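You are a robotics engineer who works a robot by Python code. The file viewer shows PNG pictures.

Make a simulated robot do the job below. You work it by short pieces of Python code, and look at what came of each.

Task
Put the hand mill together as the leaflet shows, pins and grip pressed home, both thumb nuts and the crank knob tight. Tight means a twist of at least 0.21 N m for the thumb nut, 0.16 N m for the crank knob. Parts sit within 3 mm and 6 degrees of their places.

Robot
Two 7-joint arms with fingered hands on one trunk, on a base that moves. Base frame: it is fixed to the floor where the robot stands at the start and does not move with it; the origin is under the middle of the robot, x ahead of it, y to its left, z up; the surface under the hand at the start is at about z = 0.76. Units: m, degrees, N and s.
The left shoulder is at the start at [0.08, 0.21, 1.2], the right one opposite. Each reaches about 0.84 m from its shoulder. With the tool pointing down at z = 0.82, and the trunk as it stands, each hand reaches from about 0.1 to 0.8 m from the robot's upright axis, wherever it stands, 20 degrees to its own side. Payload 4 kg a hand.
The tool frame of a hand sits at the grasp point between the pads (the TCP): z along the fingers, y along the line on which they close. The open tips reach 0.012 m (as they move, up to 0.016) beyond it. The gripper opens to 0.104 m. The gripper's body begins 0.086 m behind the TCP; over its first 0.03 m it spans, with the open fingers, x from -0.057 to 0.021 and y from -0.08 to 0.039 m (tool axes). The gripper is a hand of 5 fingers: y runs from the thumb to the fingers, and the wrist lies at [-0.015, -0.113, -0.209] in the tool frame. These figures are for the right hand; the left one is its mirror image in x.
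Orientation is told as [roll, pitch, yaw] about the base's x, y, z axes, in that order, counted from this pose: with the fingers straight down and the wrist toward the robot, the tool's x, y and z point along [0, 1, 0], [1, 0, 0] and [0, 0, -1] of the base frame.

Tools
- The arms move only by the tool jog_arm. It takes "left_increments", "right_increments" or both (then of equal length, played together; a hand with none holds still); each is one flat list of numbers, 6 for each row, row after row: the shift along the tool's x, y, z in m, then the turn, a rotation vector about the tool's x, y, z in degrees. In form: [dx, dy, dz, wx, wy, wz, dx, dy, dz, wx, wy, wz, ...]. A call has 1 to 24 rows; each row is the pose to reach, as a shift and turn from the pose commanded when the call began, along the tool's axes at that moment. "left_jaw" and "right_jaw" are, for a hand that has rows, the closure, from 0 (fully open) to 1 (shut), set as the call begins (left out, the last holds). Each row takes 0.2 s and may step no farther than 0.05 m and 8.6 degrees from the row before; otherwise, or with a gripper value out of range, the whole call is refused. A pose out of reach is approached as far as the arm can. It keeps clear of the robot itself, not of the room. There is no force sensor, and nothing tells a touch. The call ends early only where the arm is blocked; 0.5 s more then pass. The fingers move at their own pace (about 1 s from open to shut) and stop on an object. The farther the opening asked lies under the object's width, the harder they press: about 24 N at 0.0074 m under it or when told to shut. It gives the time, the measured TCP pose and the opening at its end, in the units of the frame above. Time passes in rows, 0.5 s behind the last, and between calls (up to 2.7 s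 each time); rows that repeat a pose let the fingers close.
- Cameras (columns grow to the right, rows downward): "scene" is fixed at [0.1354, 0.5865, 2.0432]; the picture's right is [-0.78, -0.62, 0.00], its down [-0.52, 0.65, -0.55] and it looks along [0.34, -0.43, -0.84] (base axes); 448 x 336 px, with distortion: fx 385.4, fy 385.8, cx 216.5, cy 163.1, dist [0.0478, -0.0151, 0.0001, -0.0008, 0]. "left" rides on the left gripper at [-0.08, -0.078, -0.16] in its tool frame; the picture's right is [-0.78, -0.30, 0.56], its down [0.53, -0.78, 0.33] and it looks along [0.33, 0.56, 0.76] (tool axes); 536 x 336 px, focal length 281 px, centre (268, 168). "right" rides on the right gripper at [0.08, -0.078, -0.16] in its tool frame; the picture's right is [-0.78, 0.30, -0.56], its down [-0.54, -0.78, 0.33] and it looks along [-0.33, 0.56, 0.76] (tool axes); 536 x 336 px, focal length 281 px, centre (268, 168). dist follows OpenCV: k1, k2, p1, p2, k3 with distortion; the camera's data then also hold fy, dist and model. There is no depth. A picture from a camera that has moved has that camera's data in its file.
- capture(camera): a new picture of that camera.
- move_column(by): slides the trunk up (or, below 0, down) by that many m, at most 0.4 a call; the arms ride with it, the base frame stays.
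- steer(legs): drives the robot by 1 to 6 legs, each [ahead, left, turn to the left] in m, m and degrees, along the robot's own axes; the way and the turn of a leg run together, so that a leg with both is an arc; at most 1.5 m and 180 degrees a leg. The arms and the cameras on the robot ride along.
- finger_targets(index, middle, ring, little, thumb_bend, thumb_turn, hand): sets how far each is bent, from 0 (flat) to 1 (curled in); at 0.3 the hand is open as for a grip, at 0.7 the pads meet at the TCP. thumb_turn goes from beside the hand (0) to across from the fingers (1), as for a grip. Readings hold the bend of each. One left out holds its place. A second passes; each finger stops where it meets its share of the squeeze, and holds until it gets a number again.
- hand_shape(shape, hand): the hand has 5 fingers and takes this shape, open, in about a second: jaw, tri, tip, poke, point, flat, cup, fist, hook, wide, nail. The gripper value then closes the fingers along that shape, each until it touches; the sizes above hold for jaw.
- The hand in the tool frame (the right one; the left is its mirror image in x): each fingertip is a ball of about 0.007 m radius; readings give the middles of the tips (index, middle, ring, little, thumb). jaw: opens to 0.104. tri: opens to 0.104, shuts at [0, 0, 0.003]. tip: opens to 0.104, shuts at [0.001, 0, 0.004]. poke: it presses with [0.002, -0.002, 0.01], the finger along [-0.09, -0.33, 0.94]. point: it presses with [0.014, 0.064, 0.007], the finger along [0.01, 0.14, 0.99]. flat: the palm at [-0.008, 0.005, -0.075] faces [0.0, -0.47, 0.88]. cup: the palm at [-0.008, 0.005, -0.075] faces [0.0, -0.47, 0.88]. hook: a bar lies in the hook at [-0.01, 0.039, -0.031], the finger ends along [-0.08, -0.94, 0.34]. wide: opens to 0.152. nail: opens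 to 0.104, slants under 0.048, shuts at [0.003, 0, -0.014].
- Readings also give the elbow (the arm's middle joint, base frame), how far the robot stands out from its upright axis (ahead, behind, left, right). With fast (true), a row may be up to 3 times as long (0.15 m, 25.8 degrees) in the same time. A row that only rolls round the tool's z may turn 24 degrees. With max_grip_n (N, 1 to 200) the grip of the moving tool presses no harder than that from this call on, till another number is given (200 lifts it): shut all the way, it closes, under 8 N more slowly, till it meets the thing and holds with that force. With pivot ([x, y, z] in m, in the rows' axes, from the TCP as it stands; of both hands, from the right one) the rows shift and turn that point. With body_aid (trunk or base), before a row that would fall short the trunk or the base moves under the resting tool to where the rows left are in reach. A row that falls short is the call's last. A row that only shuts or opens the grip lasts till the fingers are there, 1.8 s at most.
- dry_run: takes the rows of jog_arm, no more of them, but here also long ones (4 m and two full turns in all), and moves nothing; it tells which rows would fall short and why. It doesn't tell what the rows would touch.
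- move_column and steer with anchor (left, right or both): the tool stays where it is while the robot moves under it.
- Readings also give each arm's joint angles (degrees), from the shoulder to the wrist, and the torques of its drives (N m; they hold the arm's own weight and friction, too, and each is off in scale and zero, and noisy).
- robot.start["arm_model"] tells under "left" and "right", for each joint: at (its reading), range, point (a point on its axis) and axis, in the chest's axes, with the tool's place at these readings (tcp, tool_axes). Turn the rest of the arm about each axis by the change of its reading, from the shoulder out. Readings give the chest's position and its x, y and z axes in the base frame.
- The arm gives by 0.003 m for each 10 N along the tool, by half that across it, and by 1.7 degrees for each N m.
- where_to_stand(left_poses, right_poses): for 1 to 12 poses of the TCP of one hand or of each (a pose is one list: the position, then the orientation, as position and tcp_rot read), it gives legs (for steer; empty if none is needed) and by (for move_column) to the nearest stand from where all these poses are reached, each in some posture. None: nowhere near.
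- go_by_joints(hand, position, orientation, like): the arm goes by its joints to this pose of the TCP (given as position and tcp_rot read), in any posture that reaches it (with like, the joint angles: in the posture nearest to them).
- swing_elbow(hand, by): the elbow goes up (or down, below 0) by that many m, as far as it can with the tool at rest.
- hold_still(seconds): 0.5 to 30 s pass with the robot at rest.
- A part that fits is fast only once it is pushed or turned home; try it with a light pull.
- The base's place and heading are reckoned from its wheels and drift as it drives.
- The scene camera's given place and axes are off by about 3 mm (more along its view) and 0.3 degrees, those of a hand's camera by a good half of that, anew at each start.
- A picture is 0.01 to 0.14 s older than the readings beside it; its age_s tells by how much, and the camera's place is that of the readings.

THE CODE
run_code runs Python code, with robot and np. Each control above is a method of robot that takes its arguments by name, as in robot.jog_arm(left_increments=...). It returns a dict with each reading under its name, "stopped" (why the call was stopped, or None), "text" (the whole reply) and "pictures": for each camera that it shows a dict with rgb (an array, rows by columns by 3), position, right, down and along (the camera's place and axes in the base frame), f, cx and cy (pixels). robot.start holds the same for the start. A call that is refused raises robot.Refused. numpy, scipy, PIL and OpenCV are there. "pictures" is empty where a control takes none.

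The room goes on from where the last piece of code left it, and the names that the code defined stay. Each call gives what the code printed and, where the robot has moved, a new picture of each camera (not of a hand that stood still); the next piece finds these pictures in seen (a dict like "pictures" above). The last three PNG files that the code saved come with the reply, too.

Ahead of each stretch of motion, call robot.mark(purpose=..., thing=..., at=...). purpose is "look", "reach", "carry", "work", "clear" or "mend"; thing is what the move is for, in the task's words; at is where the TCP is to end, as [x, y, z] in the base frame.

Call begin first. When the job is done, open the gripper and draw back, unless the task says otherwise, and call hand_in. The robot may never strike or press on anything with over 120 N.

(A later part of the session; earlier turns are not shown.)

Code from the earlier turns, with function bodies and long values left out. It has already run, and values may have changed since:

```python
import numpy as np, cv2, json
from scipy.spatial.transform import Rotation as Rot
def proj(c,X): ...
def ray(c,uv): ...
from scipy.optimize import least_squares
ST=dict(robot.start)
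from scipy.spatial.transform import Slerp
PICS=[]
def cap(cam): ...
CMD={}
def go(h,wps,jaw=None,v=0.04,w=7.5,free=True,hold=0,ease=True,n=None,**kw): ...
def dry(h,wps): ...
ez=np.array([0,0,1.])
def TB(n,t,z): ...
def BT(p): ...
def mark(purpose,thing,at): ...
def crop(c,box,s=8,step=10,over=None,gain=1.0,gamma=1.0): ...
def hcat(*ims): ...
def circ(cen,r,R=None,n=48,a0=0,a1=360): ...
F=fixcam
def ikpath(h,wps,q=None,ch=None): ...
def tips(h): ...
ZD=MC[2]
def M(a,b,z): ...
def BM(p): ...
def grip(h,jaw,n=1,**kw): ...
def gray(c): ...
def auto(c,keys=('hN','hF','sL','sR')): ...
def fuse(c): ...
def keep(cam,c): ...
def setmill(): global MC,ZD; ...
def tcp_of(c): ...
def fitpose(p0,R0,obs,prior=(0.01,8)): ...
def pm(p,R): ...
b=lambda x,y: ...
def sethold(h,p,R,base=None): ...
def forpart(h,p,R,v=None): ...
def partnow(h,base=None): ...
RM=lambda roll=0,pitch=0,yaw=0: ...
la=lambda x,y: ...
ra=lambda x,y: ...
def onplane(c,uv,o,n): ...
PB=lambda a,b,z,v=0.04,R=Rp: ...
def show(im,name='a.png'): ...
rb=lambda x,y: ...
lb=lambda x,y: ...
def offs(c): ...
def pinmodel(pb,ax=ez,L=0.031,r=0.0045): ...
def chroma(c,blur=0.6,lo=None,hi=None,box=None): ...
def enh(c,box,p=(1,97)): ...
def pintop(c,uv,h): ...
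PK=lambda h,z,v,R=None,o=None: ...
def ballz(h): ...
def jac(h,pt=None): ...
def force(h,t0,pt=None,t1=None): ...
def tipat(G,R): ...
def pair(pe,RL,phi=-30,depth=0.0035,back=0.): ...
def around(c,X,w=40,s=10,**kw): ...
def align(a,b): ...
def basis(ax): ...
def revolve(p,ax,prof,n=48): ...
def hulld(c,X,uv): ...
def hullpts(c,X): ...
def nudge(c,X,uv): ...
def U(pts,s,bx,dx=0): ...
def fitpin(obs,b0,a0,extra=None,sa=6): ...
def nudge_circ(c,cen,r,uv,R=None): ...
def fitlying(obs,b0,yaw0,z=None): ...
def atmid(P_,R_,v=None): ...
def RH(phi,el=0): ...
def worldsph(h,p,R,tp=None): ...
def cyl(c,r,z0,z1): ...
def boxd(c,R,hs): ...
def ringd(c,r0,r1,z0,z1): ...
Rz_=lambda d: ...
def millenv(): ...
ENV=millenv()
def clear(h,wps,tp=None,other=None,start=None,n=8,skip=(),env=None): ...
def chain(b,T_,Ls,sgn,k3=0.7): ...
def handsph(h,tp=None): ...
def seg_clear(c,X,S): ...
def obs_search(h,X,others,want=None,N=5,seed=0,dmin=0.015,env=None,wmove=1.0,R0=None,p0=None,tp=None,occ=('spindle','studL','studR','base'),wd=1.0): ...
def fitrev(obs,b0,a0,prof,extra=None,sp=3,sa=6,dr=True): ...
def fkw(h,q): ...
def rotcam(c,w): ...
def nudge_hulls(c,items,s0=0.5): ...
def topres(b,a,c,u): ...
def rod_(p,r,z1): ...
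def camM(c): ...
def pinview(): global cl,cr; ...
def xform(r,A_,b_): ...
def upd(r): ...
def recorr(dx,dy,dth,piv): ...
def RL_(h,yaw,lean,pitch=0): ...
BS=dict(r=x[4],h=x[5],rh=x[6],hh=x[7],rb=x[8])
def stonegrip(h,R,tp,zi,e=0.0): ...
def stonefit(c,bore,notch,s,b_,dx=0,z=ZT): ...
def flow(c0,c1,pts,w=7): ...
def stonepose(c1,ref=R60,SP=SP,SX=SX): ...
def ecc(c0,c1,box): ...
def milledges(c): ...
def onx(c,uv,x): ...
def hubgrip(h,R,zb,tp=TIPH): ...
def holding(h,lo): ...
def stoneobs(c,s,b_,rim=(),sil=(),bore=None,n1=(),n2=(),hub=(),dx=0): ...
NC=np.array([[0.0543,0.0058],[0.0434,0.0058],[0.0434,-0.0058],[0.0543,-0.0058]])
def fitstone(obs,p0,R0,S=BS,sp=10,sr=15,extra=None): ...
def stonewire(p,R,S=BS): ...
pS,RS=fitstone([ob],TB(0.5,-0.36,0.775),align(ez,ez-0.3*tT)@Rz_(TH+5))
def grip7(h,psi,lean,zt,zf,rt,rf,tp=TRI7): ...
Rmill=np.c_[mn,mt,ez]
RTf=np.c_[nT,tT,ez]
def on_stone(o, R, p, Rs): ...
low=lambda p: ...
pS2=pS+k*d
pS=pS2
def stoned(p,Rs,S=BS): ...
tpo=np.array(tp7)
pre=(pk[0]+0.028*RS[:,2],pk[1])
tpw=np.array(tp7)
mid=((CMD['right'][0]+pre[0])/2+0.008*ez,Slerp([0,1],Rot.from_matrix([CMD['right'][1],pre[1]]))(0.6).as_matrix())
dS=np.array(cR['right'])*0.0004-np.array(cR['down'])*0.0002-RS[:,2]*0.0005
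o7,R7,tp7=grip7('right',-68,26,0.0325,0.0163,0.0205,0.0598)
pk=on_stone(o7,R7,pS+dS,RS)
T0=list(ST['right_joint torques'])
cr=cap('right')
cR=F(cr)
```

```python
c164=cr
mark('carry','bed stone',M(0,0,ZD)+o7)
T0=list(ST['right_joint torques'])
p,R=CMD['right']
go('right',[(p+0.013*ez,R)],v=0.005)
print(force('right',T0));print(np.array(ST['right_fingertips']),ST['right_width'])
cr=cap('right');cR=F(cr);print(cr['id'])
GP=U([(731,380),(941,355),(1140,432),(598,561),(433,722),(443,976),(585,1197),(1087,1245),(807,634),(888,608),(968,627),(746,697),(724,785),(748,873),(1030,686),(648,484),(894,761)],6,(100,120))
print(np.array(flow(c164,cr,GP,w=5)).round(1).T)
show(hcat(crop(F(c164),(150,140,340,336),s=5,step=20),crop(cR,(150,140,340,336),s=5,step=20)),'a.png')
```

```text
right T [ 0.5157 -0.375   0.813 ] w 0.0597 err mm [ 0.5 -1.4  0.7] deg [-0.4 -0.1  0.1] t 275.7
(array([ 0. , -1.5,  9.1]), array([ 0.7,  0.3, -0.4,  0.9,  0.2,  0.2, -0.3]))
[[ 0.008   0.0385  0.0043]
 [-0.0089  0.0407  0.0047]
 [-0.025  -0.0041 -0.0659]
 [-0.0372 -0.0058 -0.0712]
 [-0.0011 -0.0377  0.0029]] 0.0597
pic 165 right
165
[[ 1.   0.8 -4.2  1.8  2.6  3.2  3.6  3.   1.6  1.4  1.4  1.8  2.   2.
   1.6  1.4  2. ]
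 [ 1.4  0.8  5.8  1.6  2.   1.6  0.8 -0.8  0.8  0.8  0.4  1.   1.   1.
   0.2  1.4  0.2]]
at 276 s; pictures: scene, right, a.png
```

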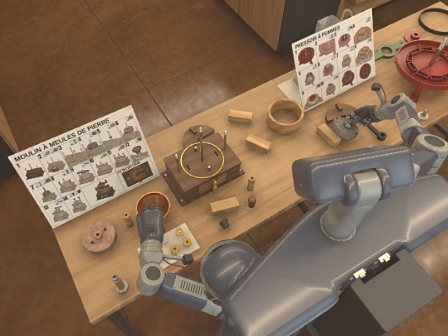

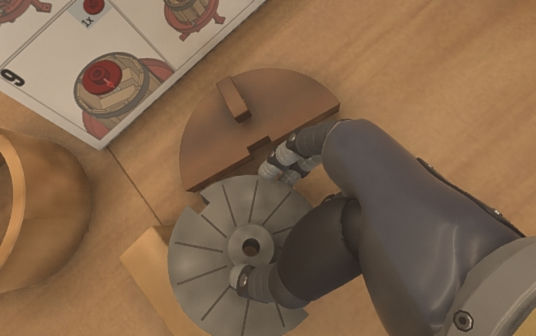

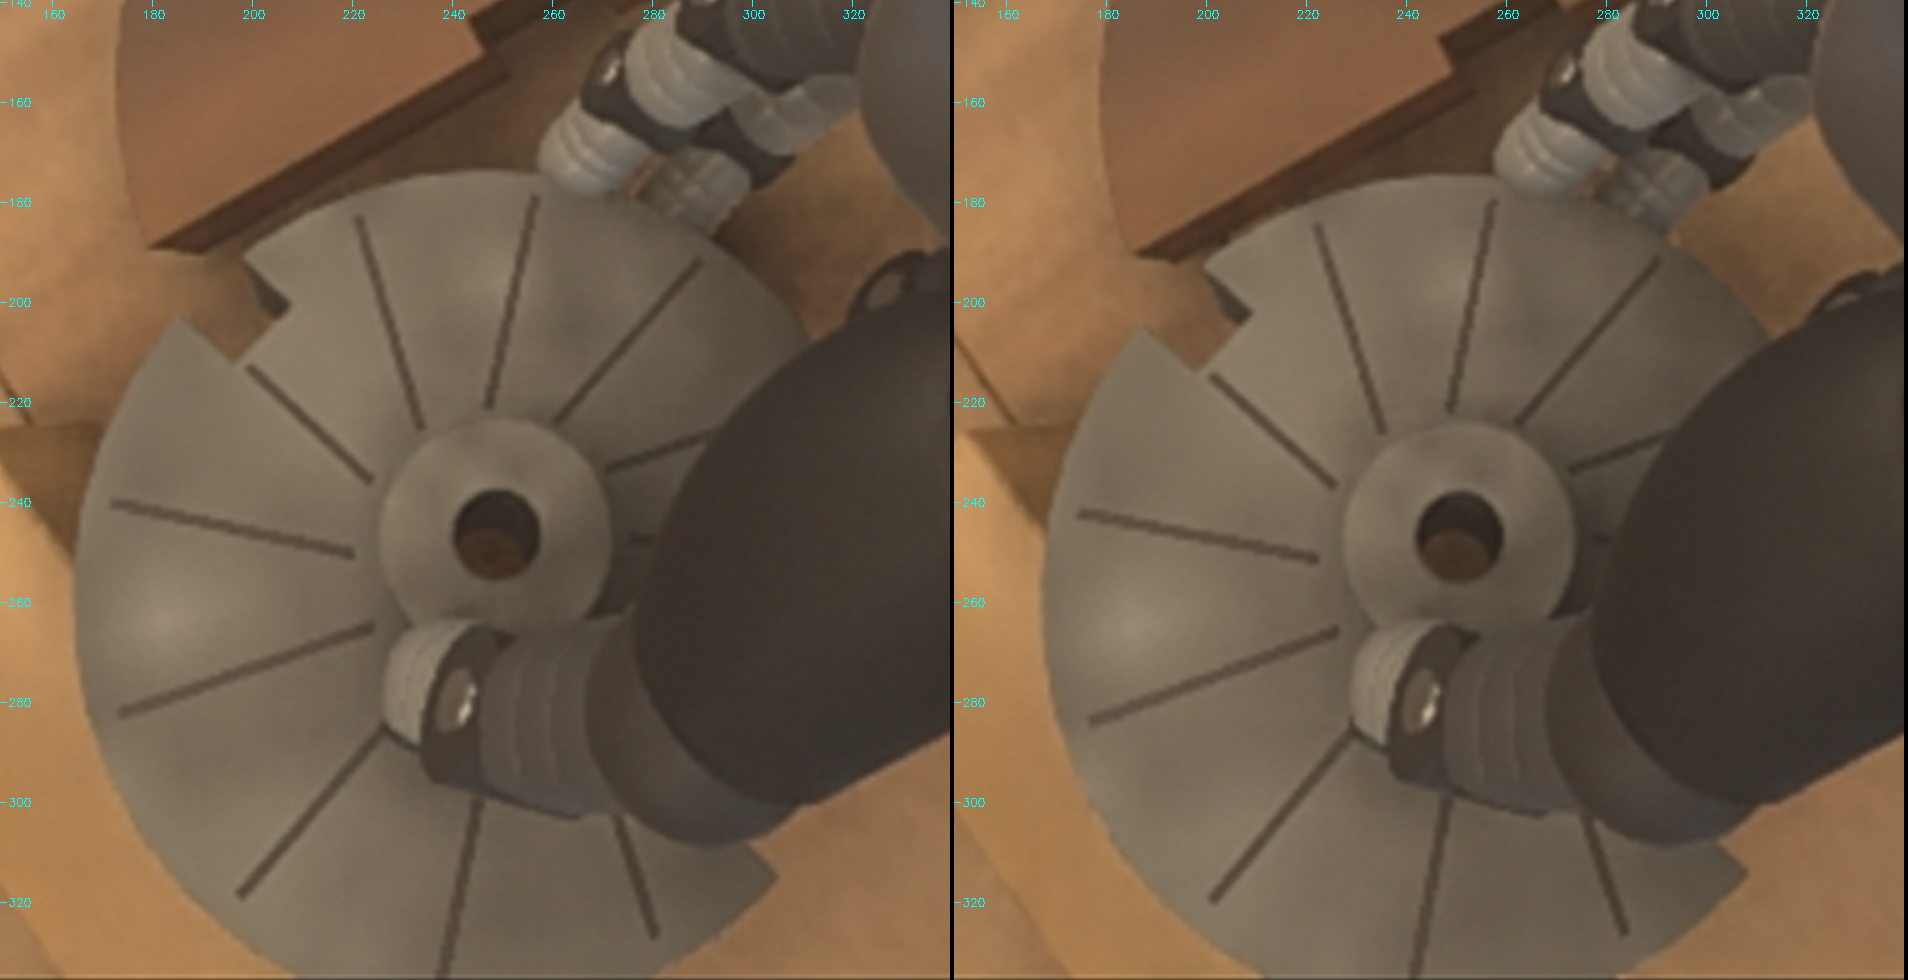

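```python
from scipy.ndimage import map_coordinates, gaussian_filter
def gray(c): return c['rgb'].astype(float)@[0.3,0.5,0.2]
def seek(G,uv,nv,kind,L=3.0):
    """along the normal nv through uv: the darkest line or the sharpest step; offset in px, strength"""
    s=np.linspace(-L-1.5,L+1.5,int((2*L+3)*8)+1);tv=np.array([-nv[1],nv[0]])
    ch=[G] if G.ndim==2 else [G[...,k] for k in range(3)]
    P=np.array([np.mean([map_coordinates(g,[uv[1]+s*nv[1]+k*tv[1],uv[0]+s*nv[0]+k*tv[0]],order=3,prefilter=False,mode='nearest') for k in (-1,0,1)],0) for g in ch])
    if kind=='line':
        P=P.mean(0);sc=(np.roll(P,12)+np.roll(P,-12))/2-P
    else:
        D=np.roll(P,-5,1)-np.roll(P,5,1);sc=np.linalg.norm(D,axis=0) if kind=='step' else D.mean(0)*(1 if kind=='up' else -1)
    sc[:12]=-1e9;sc[-12:]=-1e9;j=sc.argmax();return s[j],sc[j]
def seen_past(c,X,S):  # points not hidden by spheres S
    o=np.asarray(c['position']);D=X-o;L=np.linalg.norm(D,axis=1);D=D/L[:,None];V=S[:,:3]-o
    t=np.clip(D@V.T,0,L[:,None]);d=np.linalg.norm(o+t[...,None]*D[:,None]-S[None,:,:3],axis=2)-S[:,3];return d.min(1)
def track(c,p,R,model,mask=None,it=(4,2.5,1.5),thr=4,prior=None,vb=True):
    """model: list of (X,tangent,kind) in the part's frame"""
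    G=c['rgb'].astype(float);X=np.array([m[0] for m in model]);Tn=np.array([m[1] for m in model]);K=[m[2] for m in model];p0,R0=p,R
    for L in it:
        W=p+X@R.T;uv=proj(c,W);tv=proj(c,W+1e-4*Tn@R.T)-uv;tv/=np.linalg.norm(tv,axis=1)[:,None];nv=np.c_[tv[:,1],-tv[:,0]]
        ok=(uv[:,0]>5)&(uv[:,0]<G.shape[1]-6)&(uv[:,1]>5)&(uv[:,1]<G.shape[0]-6)
        if mask is not None: ok&=np.array([not mask[int(np.clip(v,0,G.shape[0]-1)),int(np.clip(u,0,G.shape[1]-1))] for u,v in uv])
        o=np.array([seek(G,uv[i],nv[i],K[i],L) if ok[i] else (0,0) for i in range(len(X))]);ok&=(o[:,1]>thr)&(np.abs(o[:,0])<L-0.05)
        tg=uv+o[:,:1]*nv
        mk=lambda x:(p+x[:3]*1e-3,Rot.from_rotvec(np.radians(x[3:])).as_matrix()@R)
        def f(x):
            q,Q=mk(x);r=((proj(c,q+X[ok]@Q.T)-tg[ok])*nv[ok]).sum(1)/0.3
            return np.r_[r,(q-p0)/0.01,Rot.from_matrix(Q@R0.T).as_rotvec()/0.2,prior(q,Q) if prior else []]
        s=least_squares(f,np.zeros(6),loss='soft_l1');p,R=mk(s.x)
    res=s.fun[:ok.sum()]*0.3
    if vb: print('n',ok.sum(),'med',np.median(np.abs(res)).round(2),'sd',np.sqrt(np.diag(np.linalg.inv(s.jac.T@s.jac))).round(2),'| T',BT(p).round(4),'lean',np.degrees(np.arcsin(BT(R[:,2])[:2])).round(1),'heading',np.degrees(np.arctan2(*BT(R[:,0])[[1,0]])).round(1))
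    track.last=(tg[ok],res,np.array(K)[ok],X[ok]);return p,R
def m_circle(r,z,kind,a0=0,a1=360,n=48,skip=None):
    out=[]
    for a in np.radians(np.linspace(a0,a1,n,endpoint=False)):
        if skip and skip(a): continue
        out.append((np.array([r*np.cos(a),r*np.sin(a),z]),np.array([-np.sin(a),np.cos(a),0]),kind))
    return out
def m_line(A,B,kind,n=4):
    A,B=np.array(A,float),np.array(B,float);return [(A+(B-A)*u,(B-A)/np.linalg.norm(B-A),kind) for u in (np.arange(n)+0.5)/n]
def bedmodel(S=BS):
    m=m_circle(S['r'],S['h'],'step',n=72,skip=lambda a:abs(np.sin(a))<0.15)+m_circle(S['rb'],S['hh'],'step',n=24)+m_circle(S['rh'],S['hh'],'step',n=24)
    for k in range(12):
        e=np.array([np.cos(np.radians(30*k)),np.sin(np.radians(30*k)),0]);m+=m_line(0.021*e+[0,0,S['h']],(0.039 if k%6==0 else 0.047)*e+[0,0,S['h']],'line',6)
    return m
BM_=bedmodel()
MASK7=np.zeros((336,536),np.uint8)
cv2.fillPoly(MASK7,[np.array([(222,272),(230,259),(274,258),(278,235),(288,213),(300,203),(318,194),(303,186),(292,192),(270,184),(254,176),(252,160),(290,120),(536,120),(536,336),(345,336),(312,305),(298,313),(262,308),(232,301),(222,286)],np.int32)],1)
c163=PICS[163]
pa,Ra=track(F(c163),pS,RS,BM_,mask=None)
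pb,Rb=track(F(c164),pS+dS,RS,BM_,mask=MASK7)
pc_,Rc_=track(cR,pb+0.012*ez,Rb,BM_,mask=MASK7)
tg,res,K,X=track.last
rr=np.hypot(X[:,0],X[:,1])
for nm,sel in [('rim',rr>0.054),('hub',(rr>0.014)&(rr<0.016)),('bore',rr<0.006),('groove',K=='line')]: print(nm,sel.sum(),np.median(res[sel]).round(2),res[sel].std().round(2))
im=crop(cR,(150,140,340,336),s=6,step=20,over=stonewire(pc_,Rc_))
for u,v in tg: cv2.circle(im,(int((u-150+0.5)*6),int((v-140+0.5)*6)),2,(255,0,0),-1)
show(im,'a.png')
```

```text
n 98 med 0.14 sd [0.12 0.1  0.17 0.19 0.25 0.39] | T [ 0.5051 -0.3467  0.7797] lean [  1.3 -21.8] heading 12.5
n 73 med 0.15 sd [ 0.11  0.11  0.17  1.29  4.05 10.65] | T [ 0.5043 -0.3464  0.779 ] lean [  1.2 -21.7] heading 10.4
n 73 med 0.17 sd [ 0.11  0.11  0.18  1.1   3.82 10.76] | T [ 0.5039 -0.3477  0.7897] lean [  1.8 -20.2] heading 10.6
rim 33 -0.01 0.15
hub 16 -0.2 0.41
bore 24 0.22 0.13
numpy/_core/fromnumeric.py:3860: RuntimeWarning: Mean of empty slice.
  return _methods._mean(a, axis=axis, dtype=dtype,
numpy/_core/_methods.py:144: RuntimeWarning: invalid value encountered in scalar divide
  ret = ret.dtype.type(ret / rcount)
numpy/_core/_methods.py:222: RuntimeWarning: Degrees of freedom <= 0 for slice
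  ret = _var(a, axis=axis, dtype=dtype, out=out, ddof=ddof,
numpy/_core/_methods.py:180: RuntimeWarning: invalid value encountered in divide
  arrmean = um.true_divide(arrmean, div, out=arrmean,
numpy/_core/_methods.py:214: RuntimeWarning: invalid value encountered in scalar divide
  ret = ret.dtype.type(ret / rcount)
groove 0 nan nan
at 276 s; pictures: a.png
```

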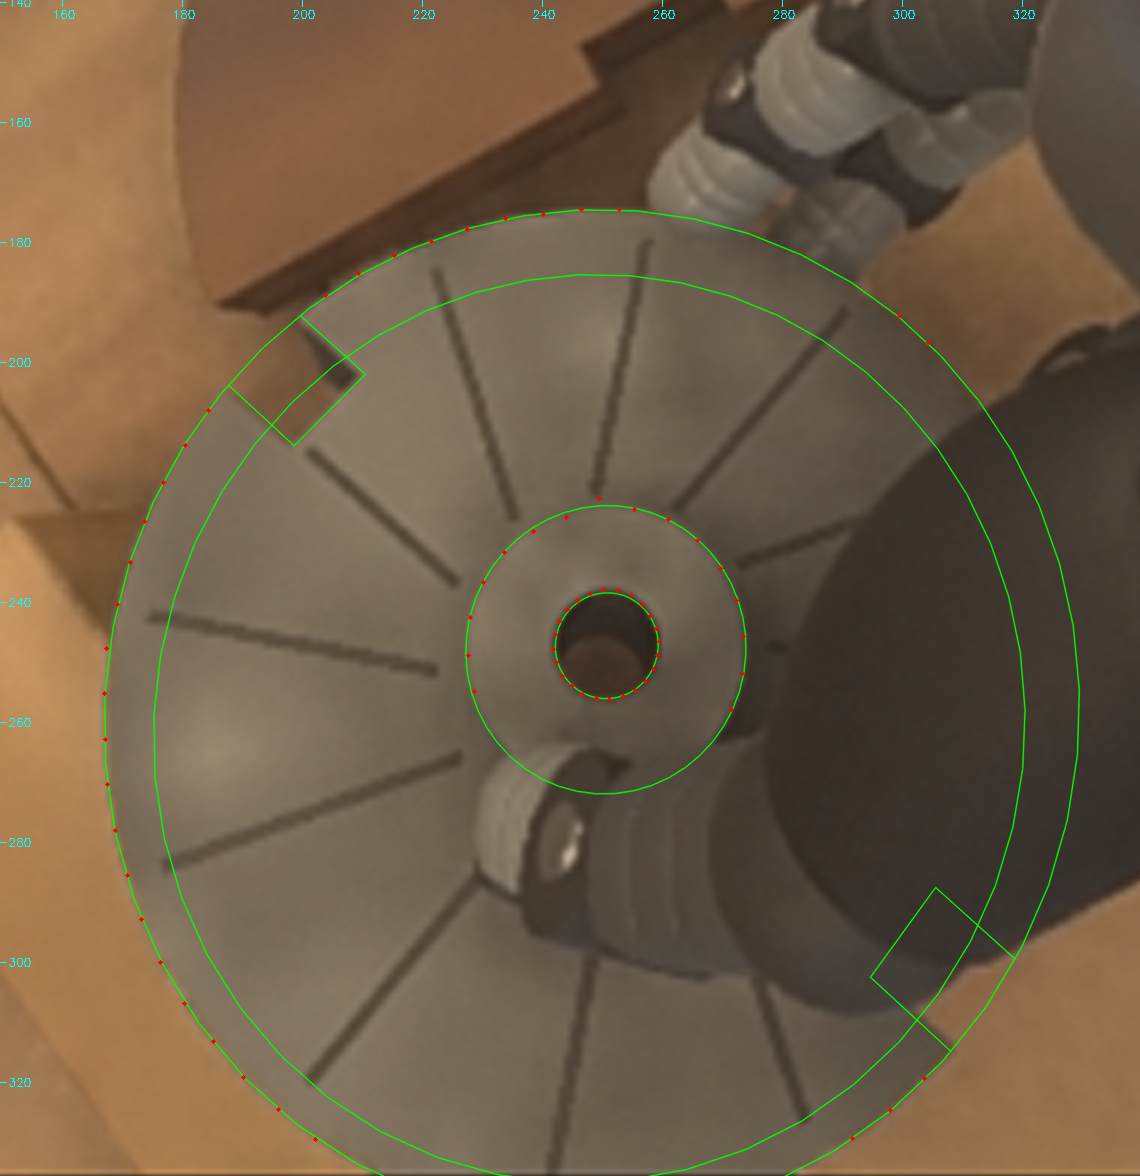

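```python
def notchm(S=BS):
    m=[]
    for sg in (1,-1):
        P=np.c_[NC*sg,np.full(4,S['h'])]
        for i in range(3): m+=m_line(P[i]+(P[i+1]-P[i])*0.12,P[i]+(P[i+1]-P[i])*0.88,'step',4)
    return m
print(NC)
base_m=[m for m in BM_ if m[2]!='line']+notchm()
pb,Rb=track(F(c164),pS+dS,RS,base_m,mask=MASK7)
def backp(c,uv,p,R,z):
    o=np.asarray(c['position']);out=[]
    for u in uv:
        d=ray(c,u);d=np.ravel(d[1] if isinstance(d,tuple) else d);k=((p+z*R[:,2]-o)@R[:,2])/(d@R[:,2]);out.append(R.T@(o+k*d-p))
    return np.array(out)
Xg=backp(F(c164),GP[:15],pb,Rb,BS['h'])
print(np.c_[np.hypot(Xg[:,0],Xg[:,1])*1000,np.degrees(np.arctan2(Xg[:,1],Xg[:,0]))].round(1))
```

```text
[[ 0.0543  0.0058]
 [ 0.0434  0.0058]
 [ 0.0434 -0.0058]
 [ 0.0543 -0.0058]]
n 85 med 0.18 sd [0.12 0.11 0.16 0.19 0.19 0.12] | T [ 0.5044 -0.3463  0.7789] lean [  1.  -21.8] heading 9.9
[[  51.   -25.2]
 [  51.1  -54.7]
 [  51.1  -84.8]
 [  42.     6.4]
 [  51.2   35. ]
 [  51.    65. ]
 [  51.3   95.1]
 [  51.3  155.4]
 [  18.7  -16.4]
 [  19.   -46.6]
 [  19.   -75.9]
 [  18.7   13.9]
 [  18.6   44.5]
 [  18.6   75.1]
 [  18.8 -106.3]]
at 276 s; pictures: none, as the robot has not moved
```

```python
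pol=lambda r,a,z:np.array([r*np.cos(np.radians(a)),r*np.sin(np.radians(a)),z])
BS['rb']=0.0056
def bedmodel(S=BS):
    m=m_circle(S['r'],S['h'],'step',n=72,skip=lambda a:abs(np.sin(a))<0.15)+m_circle(S['rb'],S['hh'],'step',n=24)+notchm()
    for k in range(12):
        A,B=pol(0.0188,14.0+30*k,S['h']),pol(0.0511,5.1+30*k,S['h'])
        m+=m_line(A+(B-A)*0.06,A+(B-A)*(0.62 if k%6==0 else 0.94),'line',6)
    return m
BM_=bedmodel()
def intool(c,p,R):
    pt,Rt=tcp_of(c);return Rt.T@(p-pt),Rt.T@R
def relprint(a,b): print('   in hand: shift',((b[0]-a[0])*1000).round(1),'turn',np.degrees(Rot.from_matrix(b[1]@a[1].T).as_rotvec()).round(1))
pb,Rb=track(F(c164),pb,Rb,BM_,mask=MASK7);rel0=intool(F(c164),pb,Rb)
pc_,Rc_=track(cR,pc_,Rc_,BM_,mask=MASK7);rel1=intool(cR,pc_,Rc_);relprint(rel0,rel1)
def stonenow(h='right',model=None,mask=None,prev=None):
    global cr,cR,relN,pc_,Rc_
    cr=cap(h);cR=F(cr);pt,Rt=tcp_of(cR);prev=relN
    pc_,Rc_=track(cR,pt+Rt@prev[0],Rt@prev[1],BM_ if model is None else model,mask=MASK7 if mask is None else mask);relN=intool(cR,pc_,Rc_);relprint(prev,relN);return pc_,Rc_
relN=rel1
sethold('right',pc_,Rc_)
Rlev=Rz_(5)@Rmill
w1=forpart('right',TB(0.503,-0.350,0.803),Slerp([0,1],Rot.from_matrix([Rc_,Rlev]))(0.5).as_matrix())
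w2=forpart('right',TB(0.503,-0.345,0.812),Rlev)
go('right',[w1,w2],v=0.015,w=3.5)
holding('right',0.05);print(np.array(ST['right_fingertips']))
stonenow()
show(crop(cR,(150,140,340,336),s=6,step=20,over=stonewire(pc_,Rc_)),'a.png')
```

```text
n 115 med 0.11 sd [0.11 0.1  0.16 0.18 0.19 0.08] | T [ 0.5044 -0.3464  0.779 ] lean [  1.1 -21.8] heading 10.1
n 115 med 0.12 sd [0.1  0.1  0.16 0.17 0.18 0.07] | T [ 0.5039 -0.3478  0.7898] lean [  1.9 -20.2] heading 11.4
   in hand: shift [-2.   0.5 -0.2] turn [-0.  -1.3 -0.7]
right T [ 0.5109 -0.3639  0.8427] w 0.0595 err mm [-0.7 -1.2 -0. ] deg [-0.   0.2 -0.3] t 277.5
width 0.0595
[[ 0.008   0.0385  0.0043]
 [-0.0104  0.0409  0.0041]
 [-0.025  -0.0041 -0.0659]
 [-0.0372 -0.0058 -0.0712]
 [ 0.0001 -0.0381  0.0028]]
pic 166 right
n 116 med 0.11 sd [0.1  0.09 0.19 0.19 0.21 0.05] | T [ 0.5039 -0.3434  0.8119] lean [-0.5 -1.5] heading 4.5
   in hand: shift [ 1.1 -0.4  0.7] turn [0.5 1.3 1.1]
at 278 s; pictures: scene, right, a.png
```

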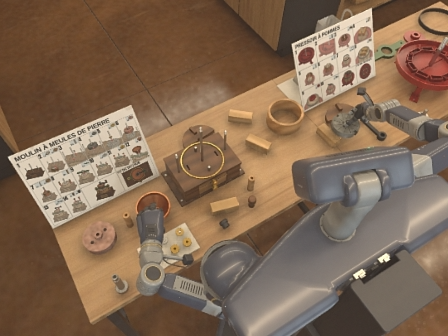

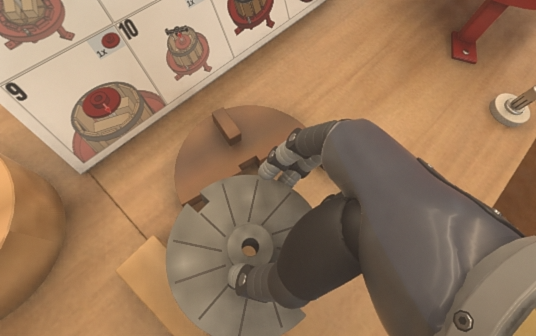

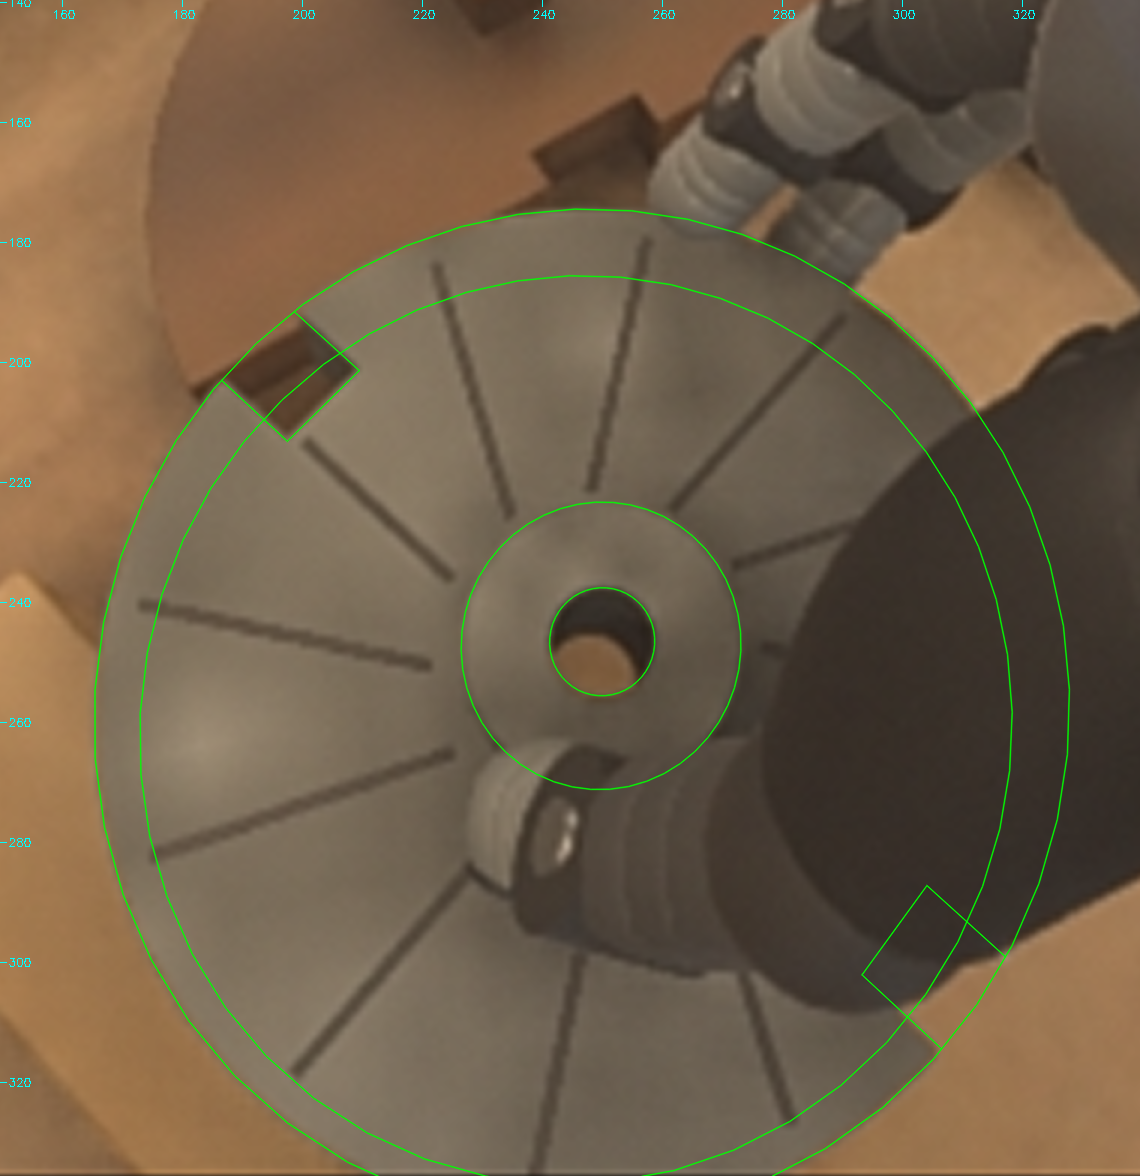

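```python
del ENV['stone']
sethold('right',pc_,Rc_)
wps=[forpart('right',TB(0.515,-0.22,0.825),Rz_(3)@Rmill),forpart('right',TB(0.55,-0.06,0.86),Rz_(3)@Rmill)]
w2=[forpart('right',TB(0.575,0.04,0.97),Rmill),forpart('right',TB(0.61,0.16,1.06),Rmill),forpart('right',M(0,0,1.058),Rmill)]
ikpath('right',wps+w2);clear('right',wps+w2)
go('right',wps,v=0.028,w=4)
holding('right',0.05);print(np.array(ST['right_fingertips']))
stonenow()
```

```text
right [ 0.5226 -0.2388  0.8563] [  87.   81. -112.   92.   47.  -43.  103.] err 0.0 0.0 elbow [ 0.12 -0.27  1.16]
right [ 0.5576 -0.0788  0.8913] [ 70.  64. -96. 105.  30. -76. 115.] err 0.0 0.0 elbow [ 0.19 -0.24  1.07]
right [0.5816 0.0208 1.0013] [ 47.  85. -87. 105.  50. -93. 134.] err 0.0 0.0 elbow [ 0.31 -0.21  1.17]
right [0.6166 0.1408 1.0913] [ 22. 103. -86.  87.  66. -98. 140.] err 0.0 0.0 elbow [ 0.38 -0.11  1.27]
right [0.6353 0.2215 1.0893] [  6. 103. -89.  73.  66. -99. 142.] err 0.0 0.0 elbow [ 0.41 -0.03  1.27]
right {}
right T [ 0.5575 -0.0797  0.8896] w 0.059 err mm [-0.1 -0.9 -1.7] deg [-0.   0.2  0.3] t 280.5
width 0.059
[[ 0.008   0.0385  0.0043]
 [-0.0093  0.0396  0.0034]
 [-0.025  -0.0041 -0.0659]
 [-0.0372 -0.0058 -0.0712]
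 [ 0.0012 -0.0377  0.0023]]
pic 167 right
n 115 med 0.12 sd [0.1  0.09 0.18 0.19 0.21 0.05] | T [ 0.55   -0.0602  0.8579] lean [ 0.1 -0.2] heading 3.7
   in hand: shift [ 0.2 -0.3  0.4] turn [0.  0.2 0.4]
at 280 s; pictures: scene, right
```

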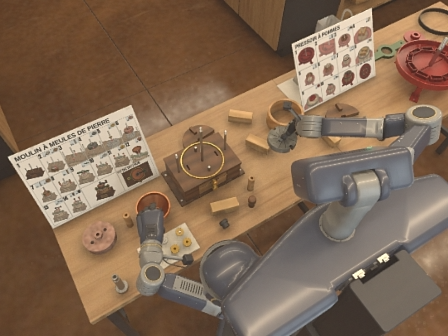

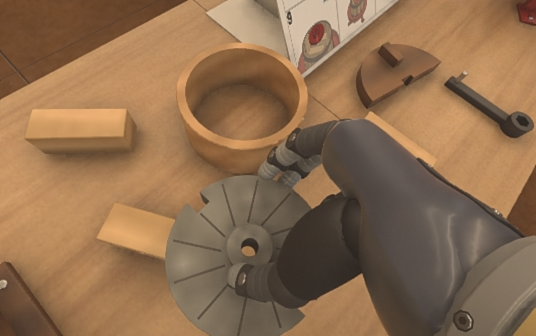

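```python
sethold('right',pc_,Rc_)
w2=[forpart('right',TB(0.575,0.04,0.975),Rmill),forpart('right',TB(0.61,0.15,1.058),Rmill),forpart('right',M(0,0,1.055),Rmill)]
go('right',w2,v=0.032,w=4)
holding('right',0.05);print(np.array(ST['right_fingertips']))
stonenow();print(BM(pc_).round(4))
cl=cap('left');cL=F(cl)
SPT=lambda:circ(M(0,0,1.045),0.005)
show(hcat(around(cR,pc_+0.02*ez,w=22,s=18,over=[circ(pc_,BS['rb'],Rc_),(SPT(),(255,0,0))]),crop(cR,(150,140,340,336),s=4,step=20,over=milledges(cR))),'a.png')
show(crop(cL,(270,0,536,200),s=6,step=20,over=milledges(cL)+stonewire(pc_,Rc_)[:2]+[circ(pc_,BS['rb'],Rc_)]),'b.png')
```

```text
right T [0.635  0.2219 1.0878] w 0.0588 err mm [-0.1  0.2 -0.1] deg [-0.2  0.2  0.2] t 283.8
width 0.0588
[[ 0.008   0.0385  0.0043]
 [-0.0093  0.0396  0.0034]
 [-0.025  -0.0041 -0.0659]
 [-0.0372 -0.0058 -0.0712]
 [ 0.0012 -0.0377  0.0023]]
pic 168 right
n 115 med 0.13 sd [0.1  0.08 0.19 0.18 0.22 0.05] | T [0.6286 0.2428 1.0547] lean [0.1 0. ] heading 0.5
   in hand: shift [-0.   0.2  0.3] turn [0.1 0.1 0. ]
[-0.0001  0.0021  1.0547]
pic 169 left
box (226, 227, 270, 271) s 18
at 284 s; pictures: scene, right, a.png, b.png
```

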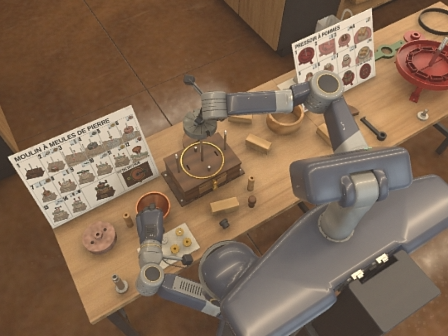

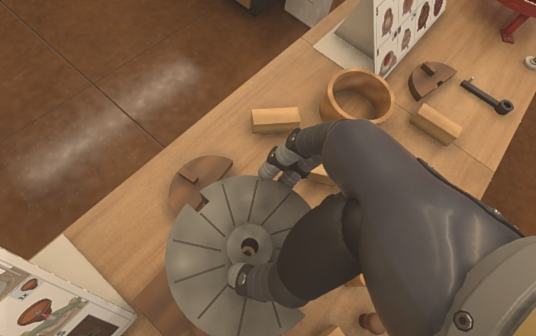

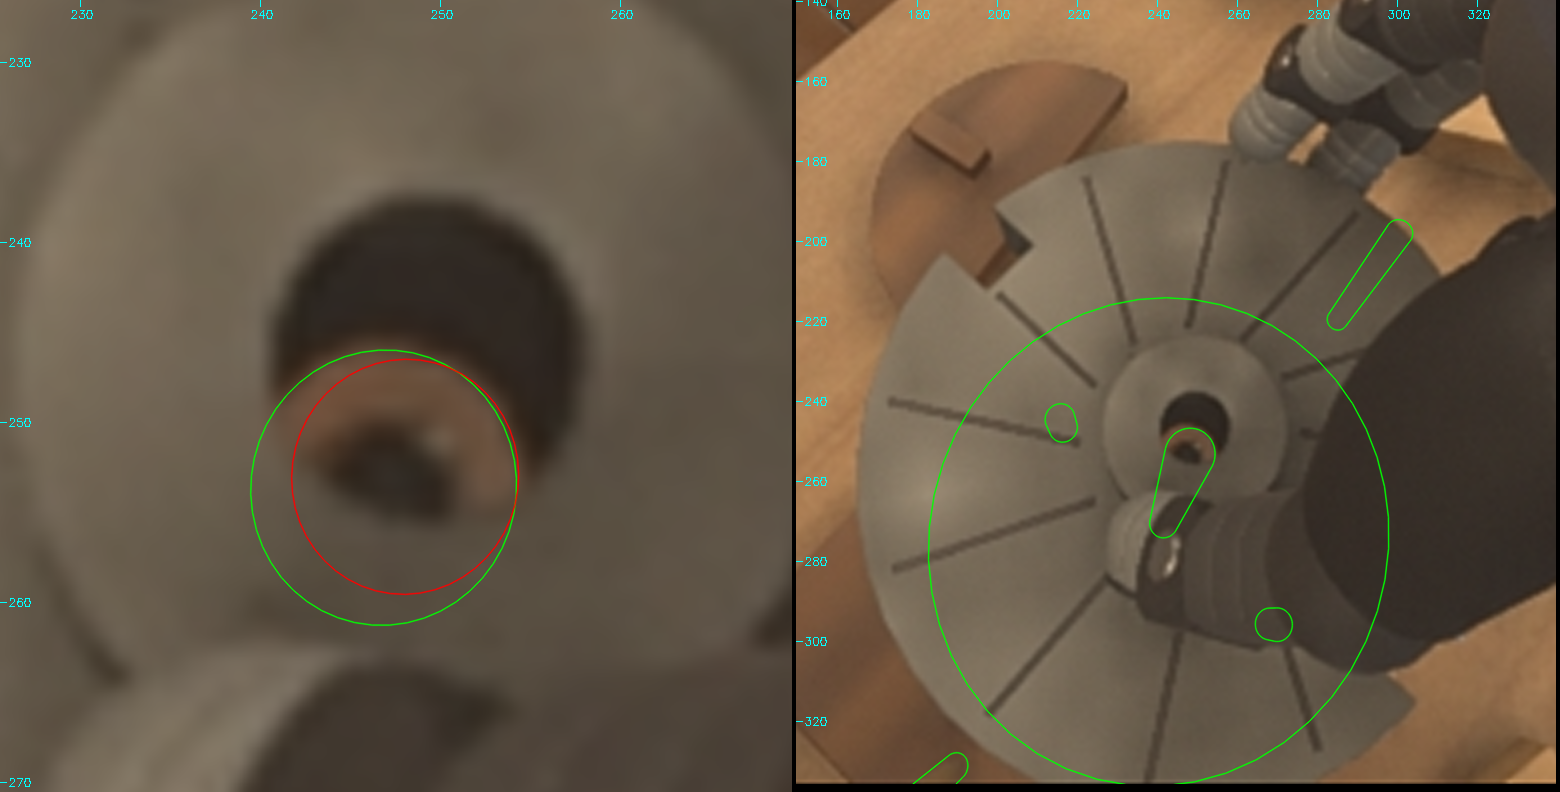

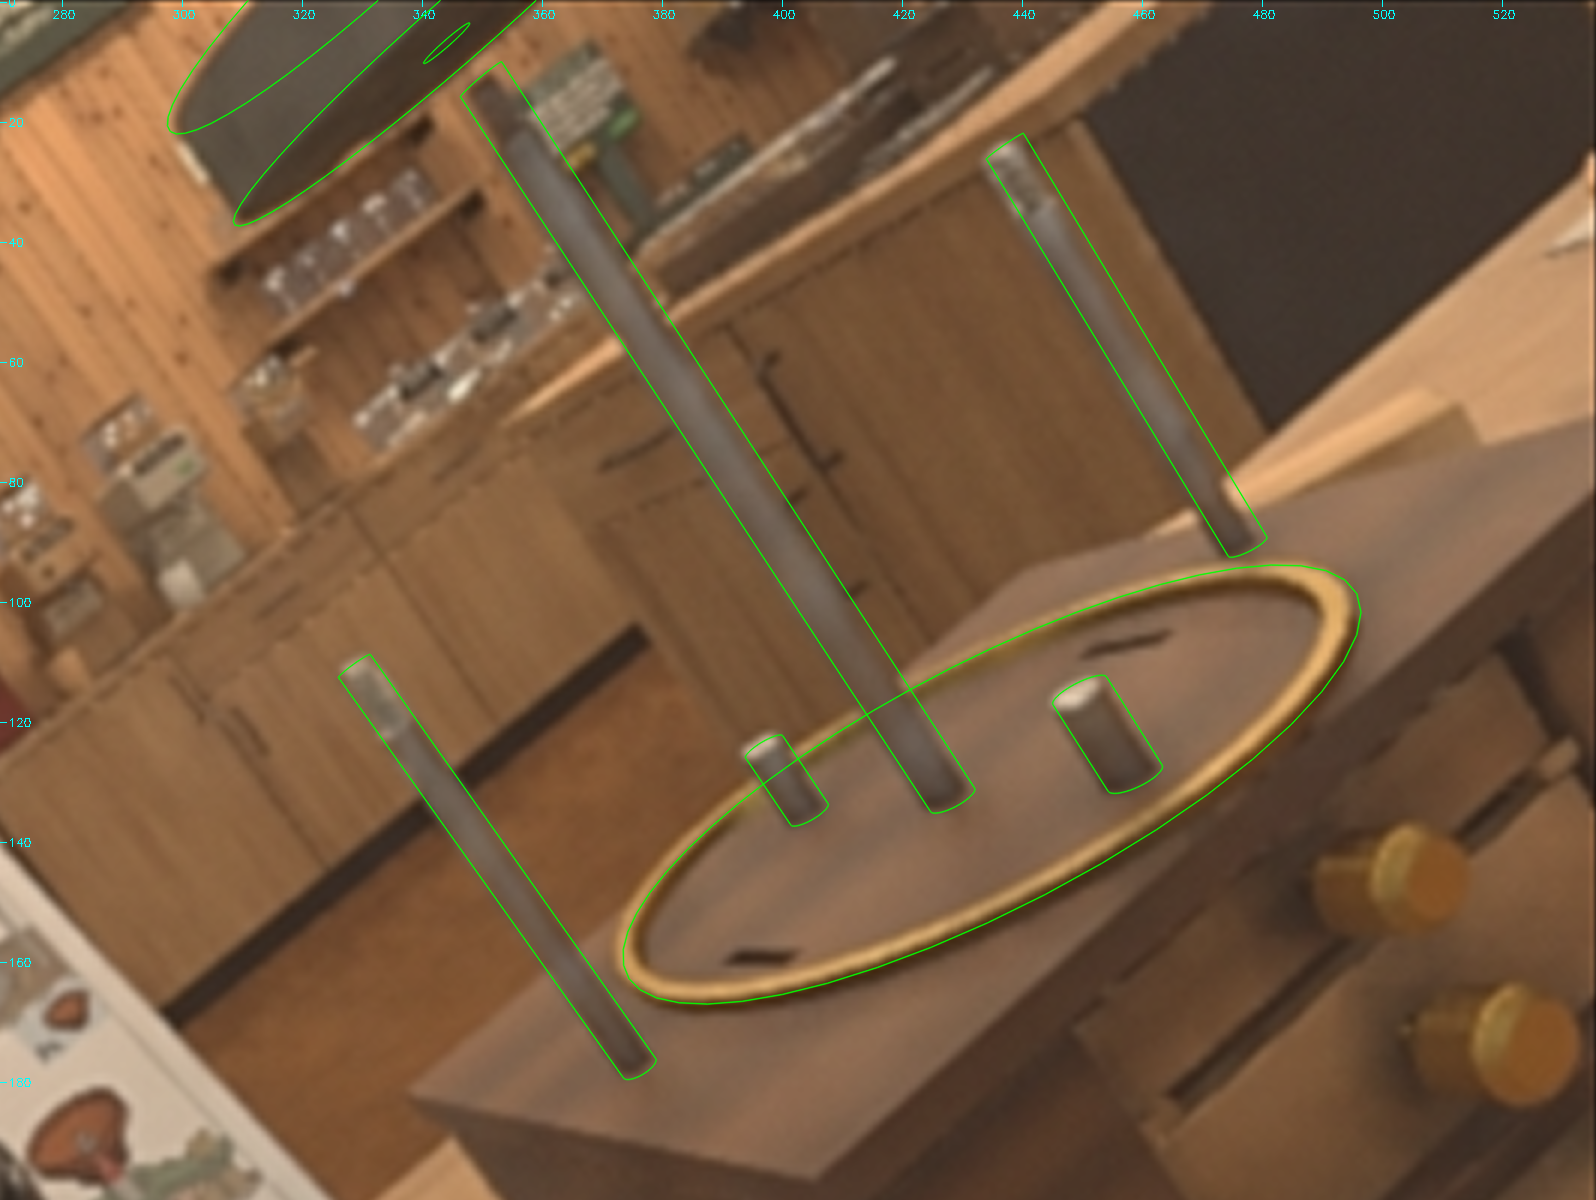

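```python
show(hcat(crop(cL,(335,0,385,50),s=18,step=10,gamma=0.7),crop(cR,(236,234,262,262),s=32,step=5,gamma=0.7,over=[circ(pc_,BS['rb'],Rc_),(circ(pc_-0.0097*ez,0.004),(255,0,0))])),'a.png')
```

```text
at 284 s; pictures: a.png
```

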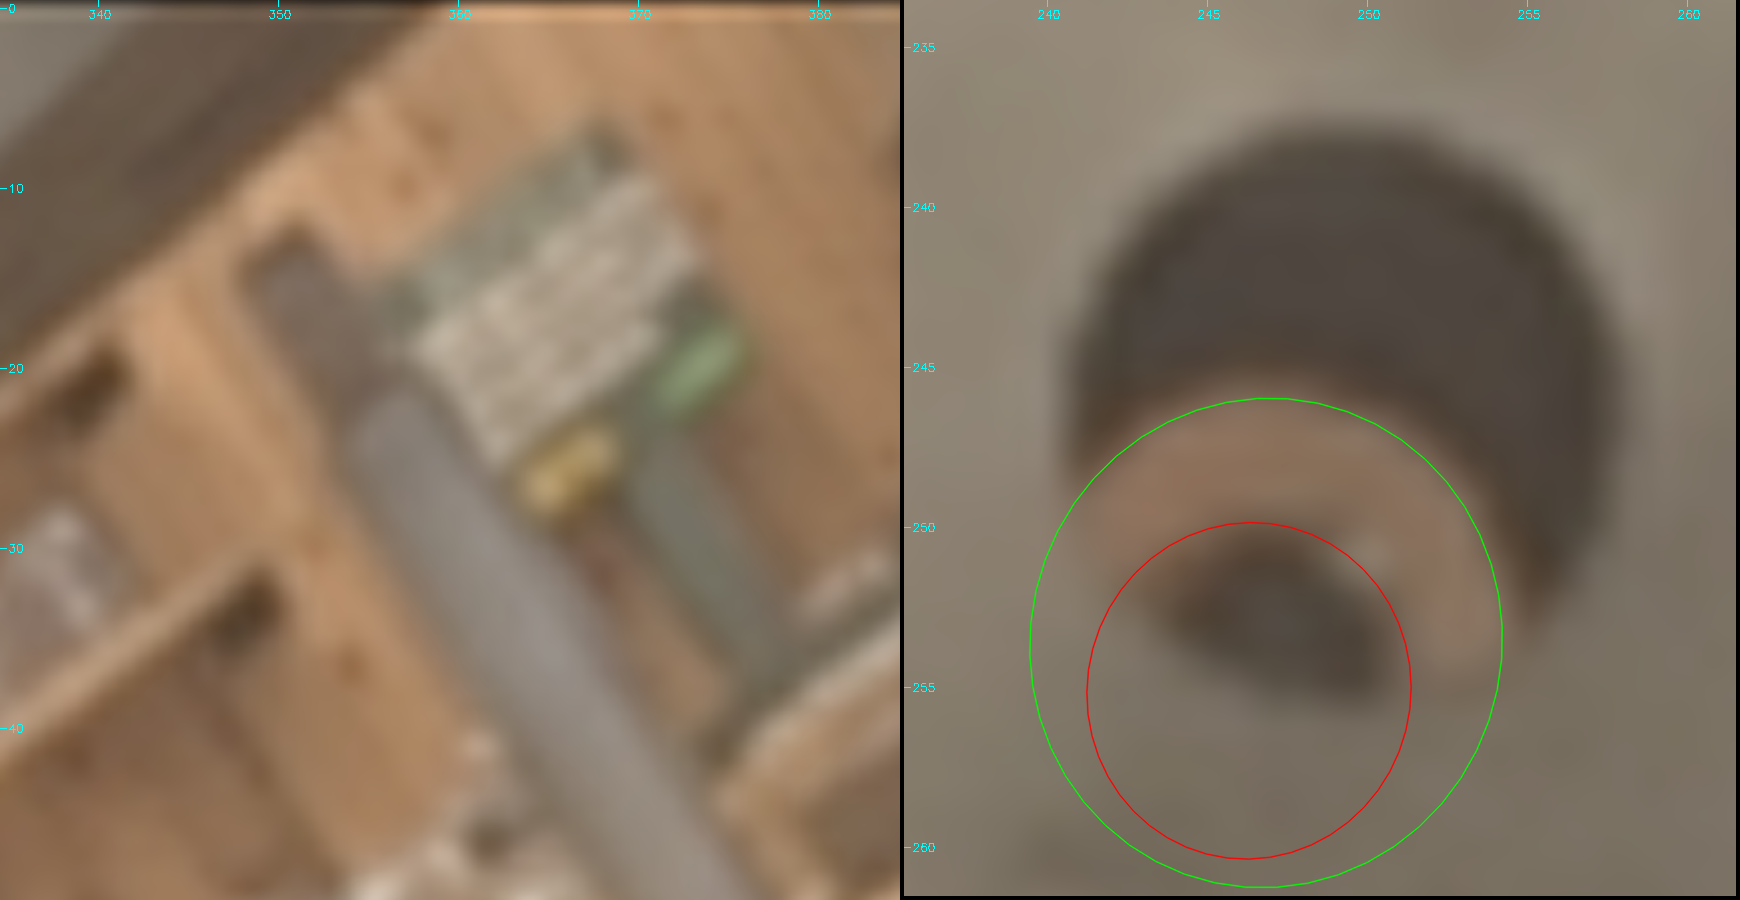

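```python
dd=-0.5*np.array(cR['right'])+0.8*np.array(cR['down']);dd[2]=0;dd*=0.0003/np.linalg.norm(dd)
AX=pc_+dd   # spindle axis as this hand reads it
p,R=CMD['right'];T0=list(ST['right_joint torques'])
go('right',[(p+dd-0.006*ez,R),(p+dd-0.030*ez,R)],v=0.006)
print(force('right',T0));holding('right',0.05);print(np.array(ST['right_fingertips']))
stonenow();print(BM(pc_).round(4))
show(around(cR,pc_+0.02*ez,w=22,s=18,over=[circ(pc_,BS['rb'],Rc_),(circ(np.r_[AX[:2],1.045],0.004),(255,0,0))]),'a.png')
```

```text
right T [0.6348 0.2218 1.0631] w 0.0575 err mm [-0.1 -0.3  5.4] deg [0.2 0.  0.2] t 285.7
(array([  1.8,  -0.4, -11.1]), array([0.9, 0.5, 0. , 0. , 0.1, 0. , 0.1]))
width 0.0575
[[ 0.008   0.0385  0.0043]
 [-0.0089  0.04    0.0041]
 [-0.025  -0.0041 -0.0659]
 [-0.0372 -0.0058 -0.0712]
 [ 0.0012 -0.0377  0.0023]]
pic 170 right
n 115 med 0.12 sd [0.1  0.08 0.19 0.19 0.21 0.05] | T [0.6287 0.2426 1.0316] lean [ 0.4 -0.1] heading 0.7
   in hand: shift [ 0.4 -0.2 -0.6] turn [-0.  -0.6 -0.1]
[0.     0.002  1.0316]
box (225, 227, 269, 271) s 18
at 286 s; pictures: scene, right, a.png
```

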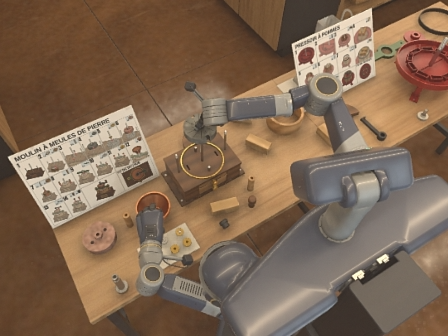

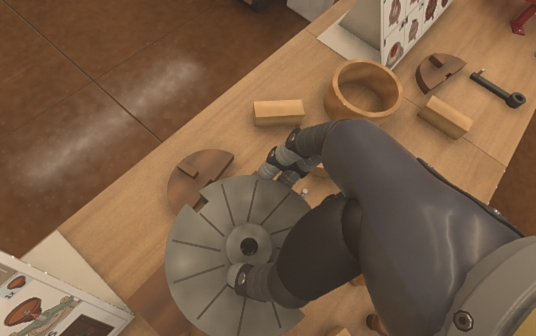

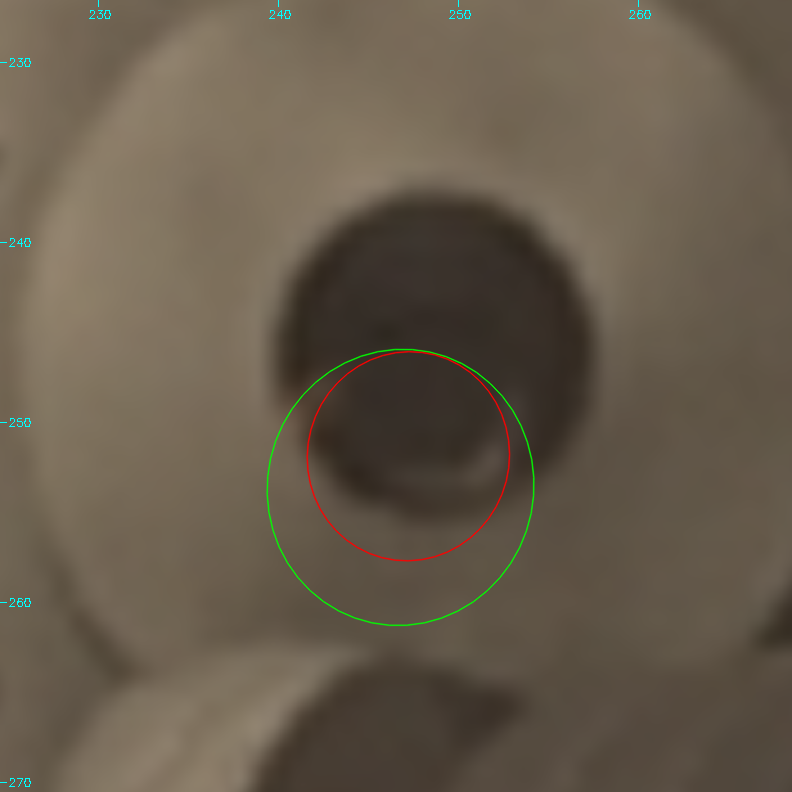

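```python
dd=0.4*np.array(cR['right'])-1.4*np.array(cR['down']);dd[2]=0;dd*=0.0014/np.linalg.norm(dd);print(BT(dd))
p,R=CMD['right']
go('right',[(p+0.3*dd+0.004*ez,R),(p+dd+0.004*ez,R),(p+dd+0.002*ez,R),(p+dd-0.002*ez,R)],v=0.003)
print(force('right',T0));holding('right',0.05)
stonenow();print(BM(pc_).round(4))
show(around(cR,pc_+0.02*ez,w=22,s=18,gamma=0.7,over=[(circ(pc_+(1.045-pc_[2])*Rc_[:,2],0.003),(255,0,0))]),'a.png')
```

```text
[ 0.0006 -0.0013  0.    ]
right T [0.6345 0.222  1.0627] w 0.0573 err mm [-0.9  1.6  5.2] deg [ 0.3 -0.1  0.1] t 287.0
(array([  2.2,  -1.3, -14.2]), array([ 1.7,  0.6,  0.4, -0.4,  0.3,  0.1,  0.2]))
width 0.0573
pic 171 right
n 114 med 0.12 sd [0.12 0.09 0.22 0.19 0.24 0.05] | T [0.6288 0.2433 1.0317] lean [ 0.3 -0.8] heading -0.1
   in hand: shift [ 0.9 -0.8  0.1] turn [0.1 0.4 0.8]
[0.0001 0.0026 1.0317]
box (224, 228, 268, 272) s 18
at 287 s; pictures: scene, a.png
```

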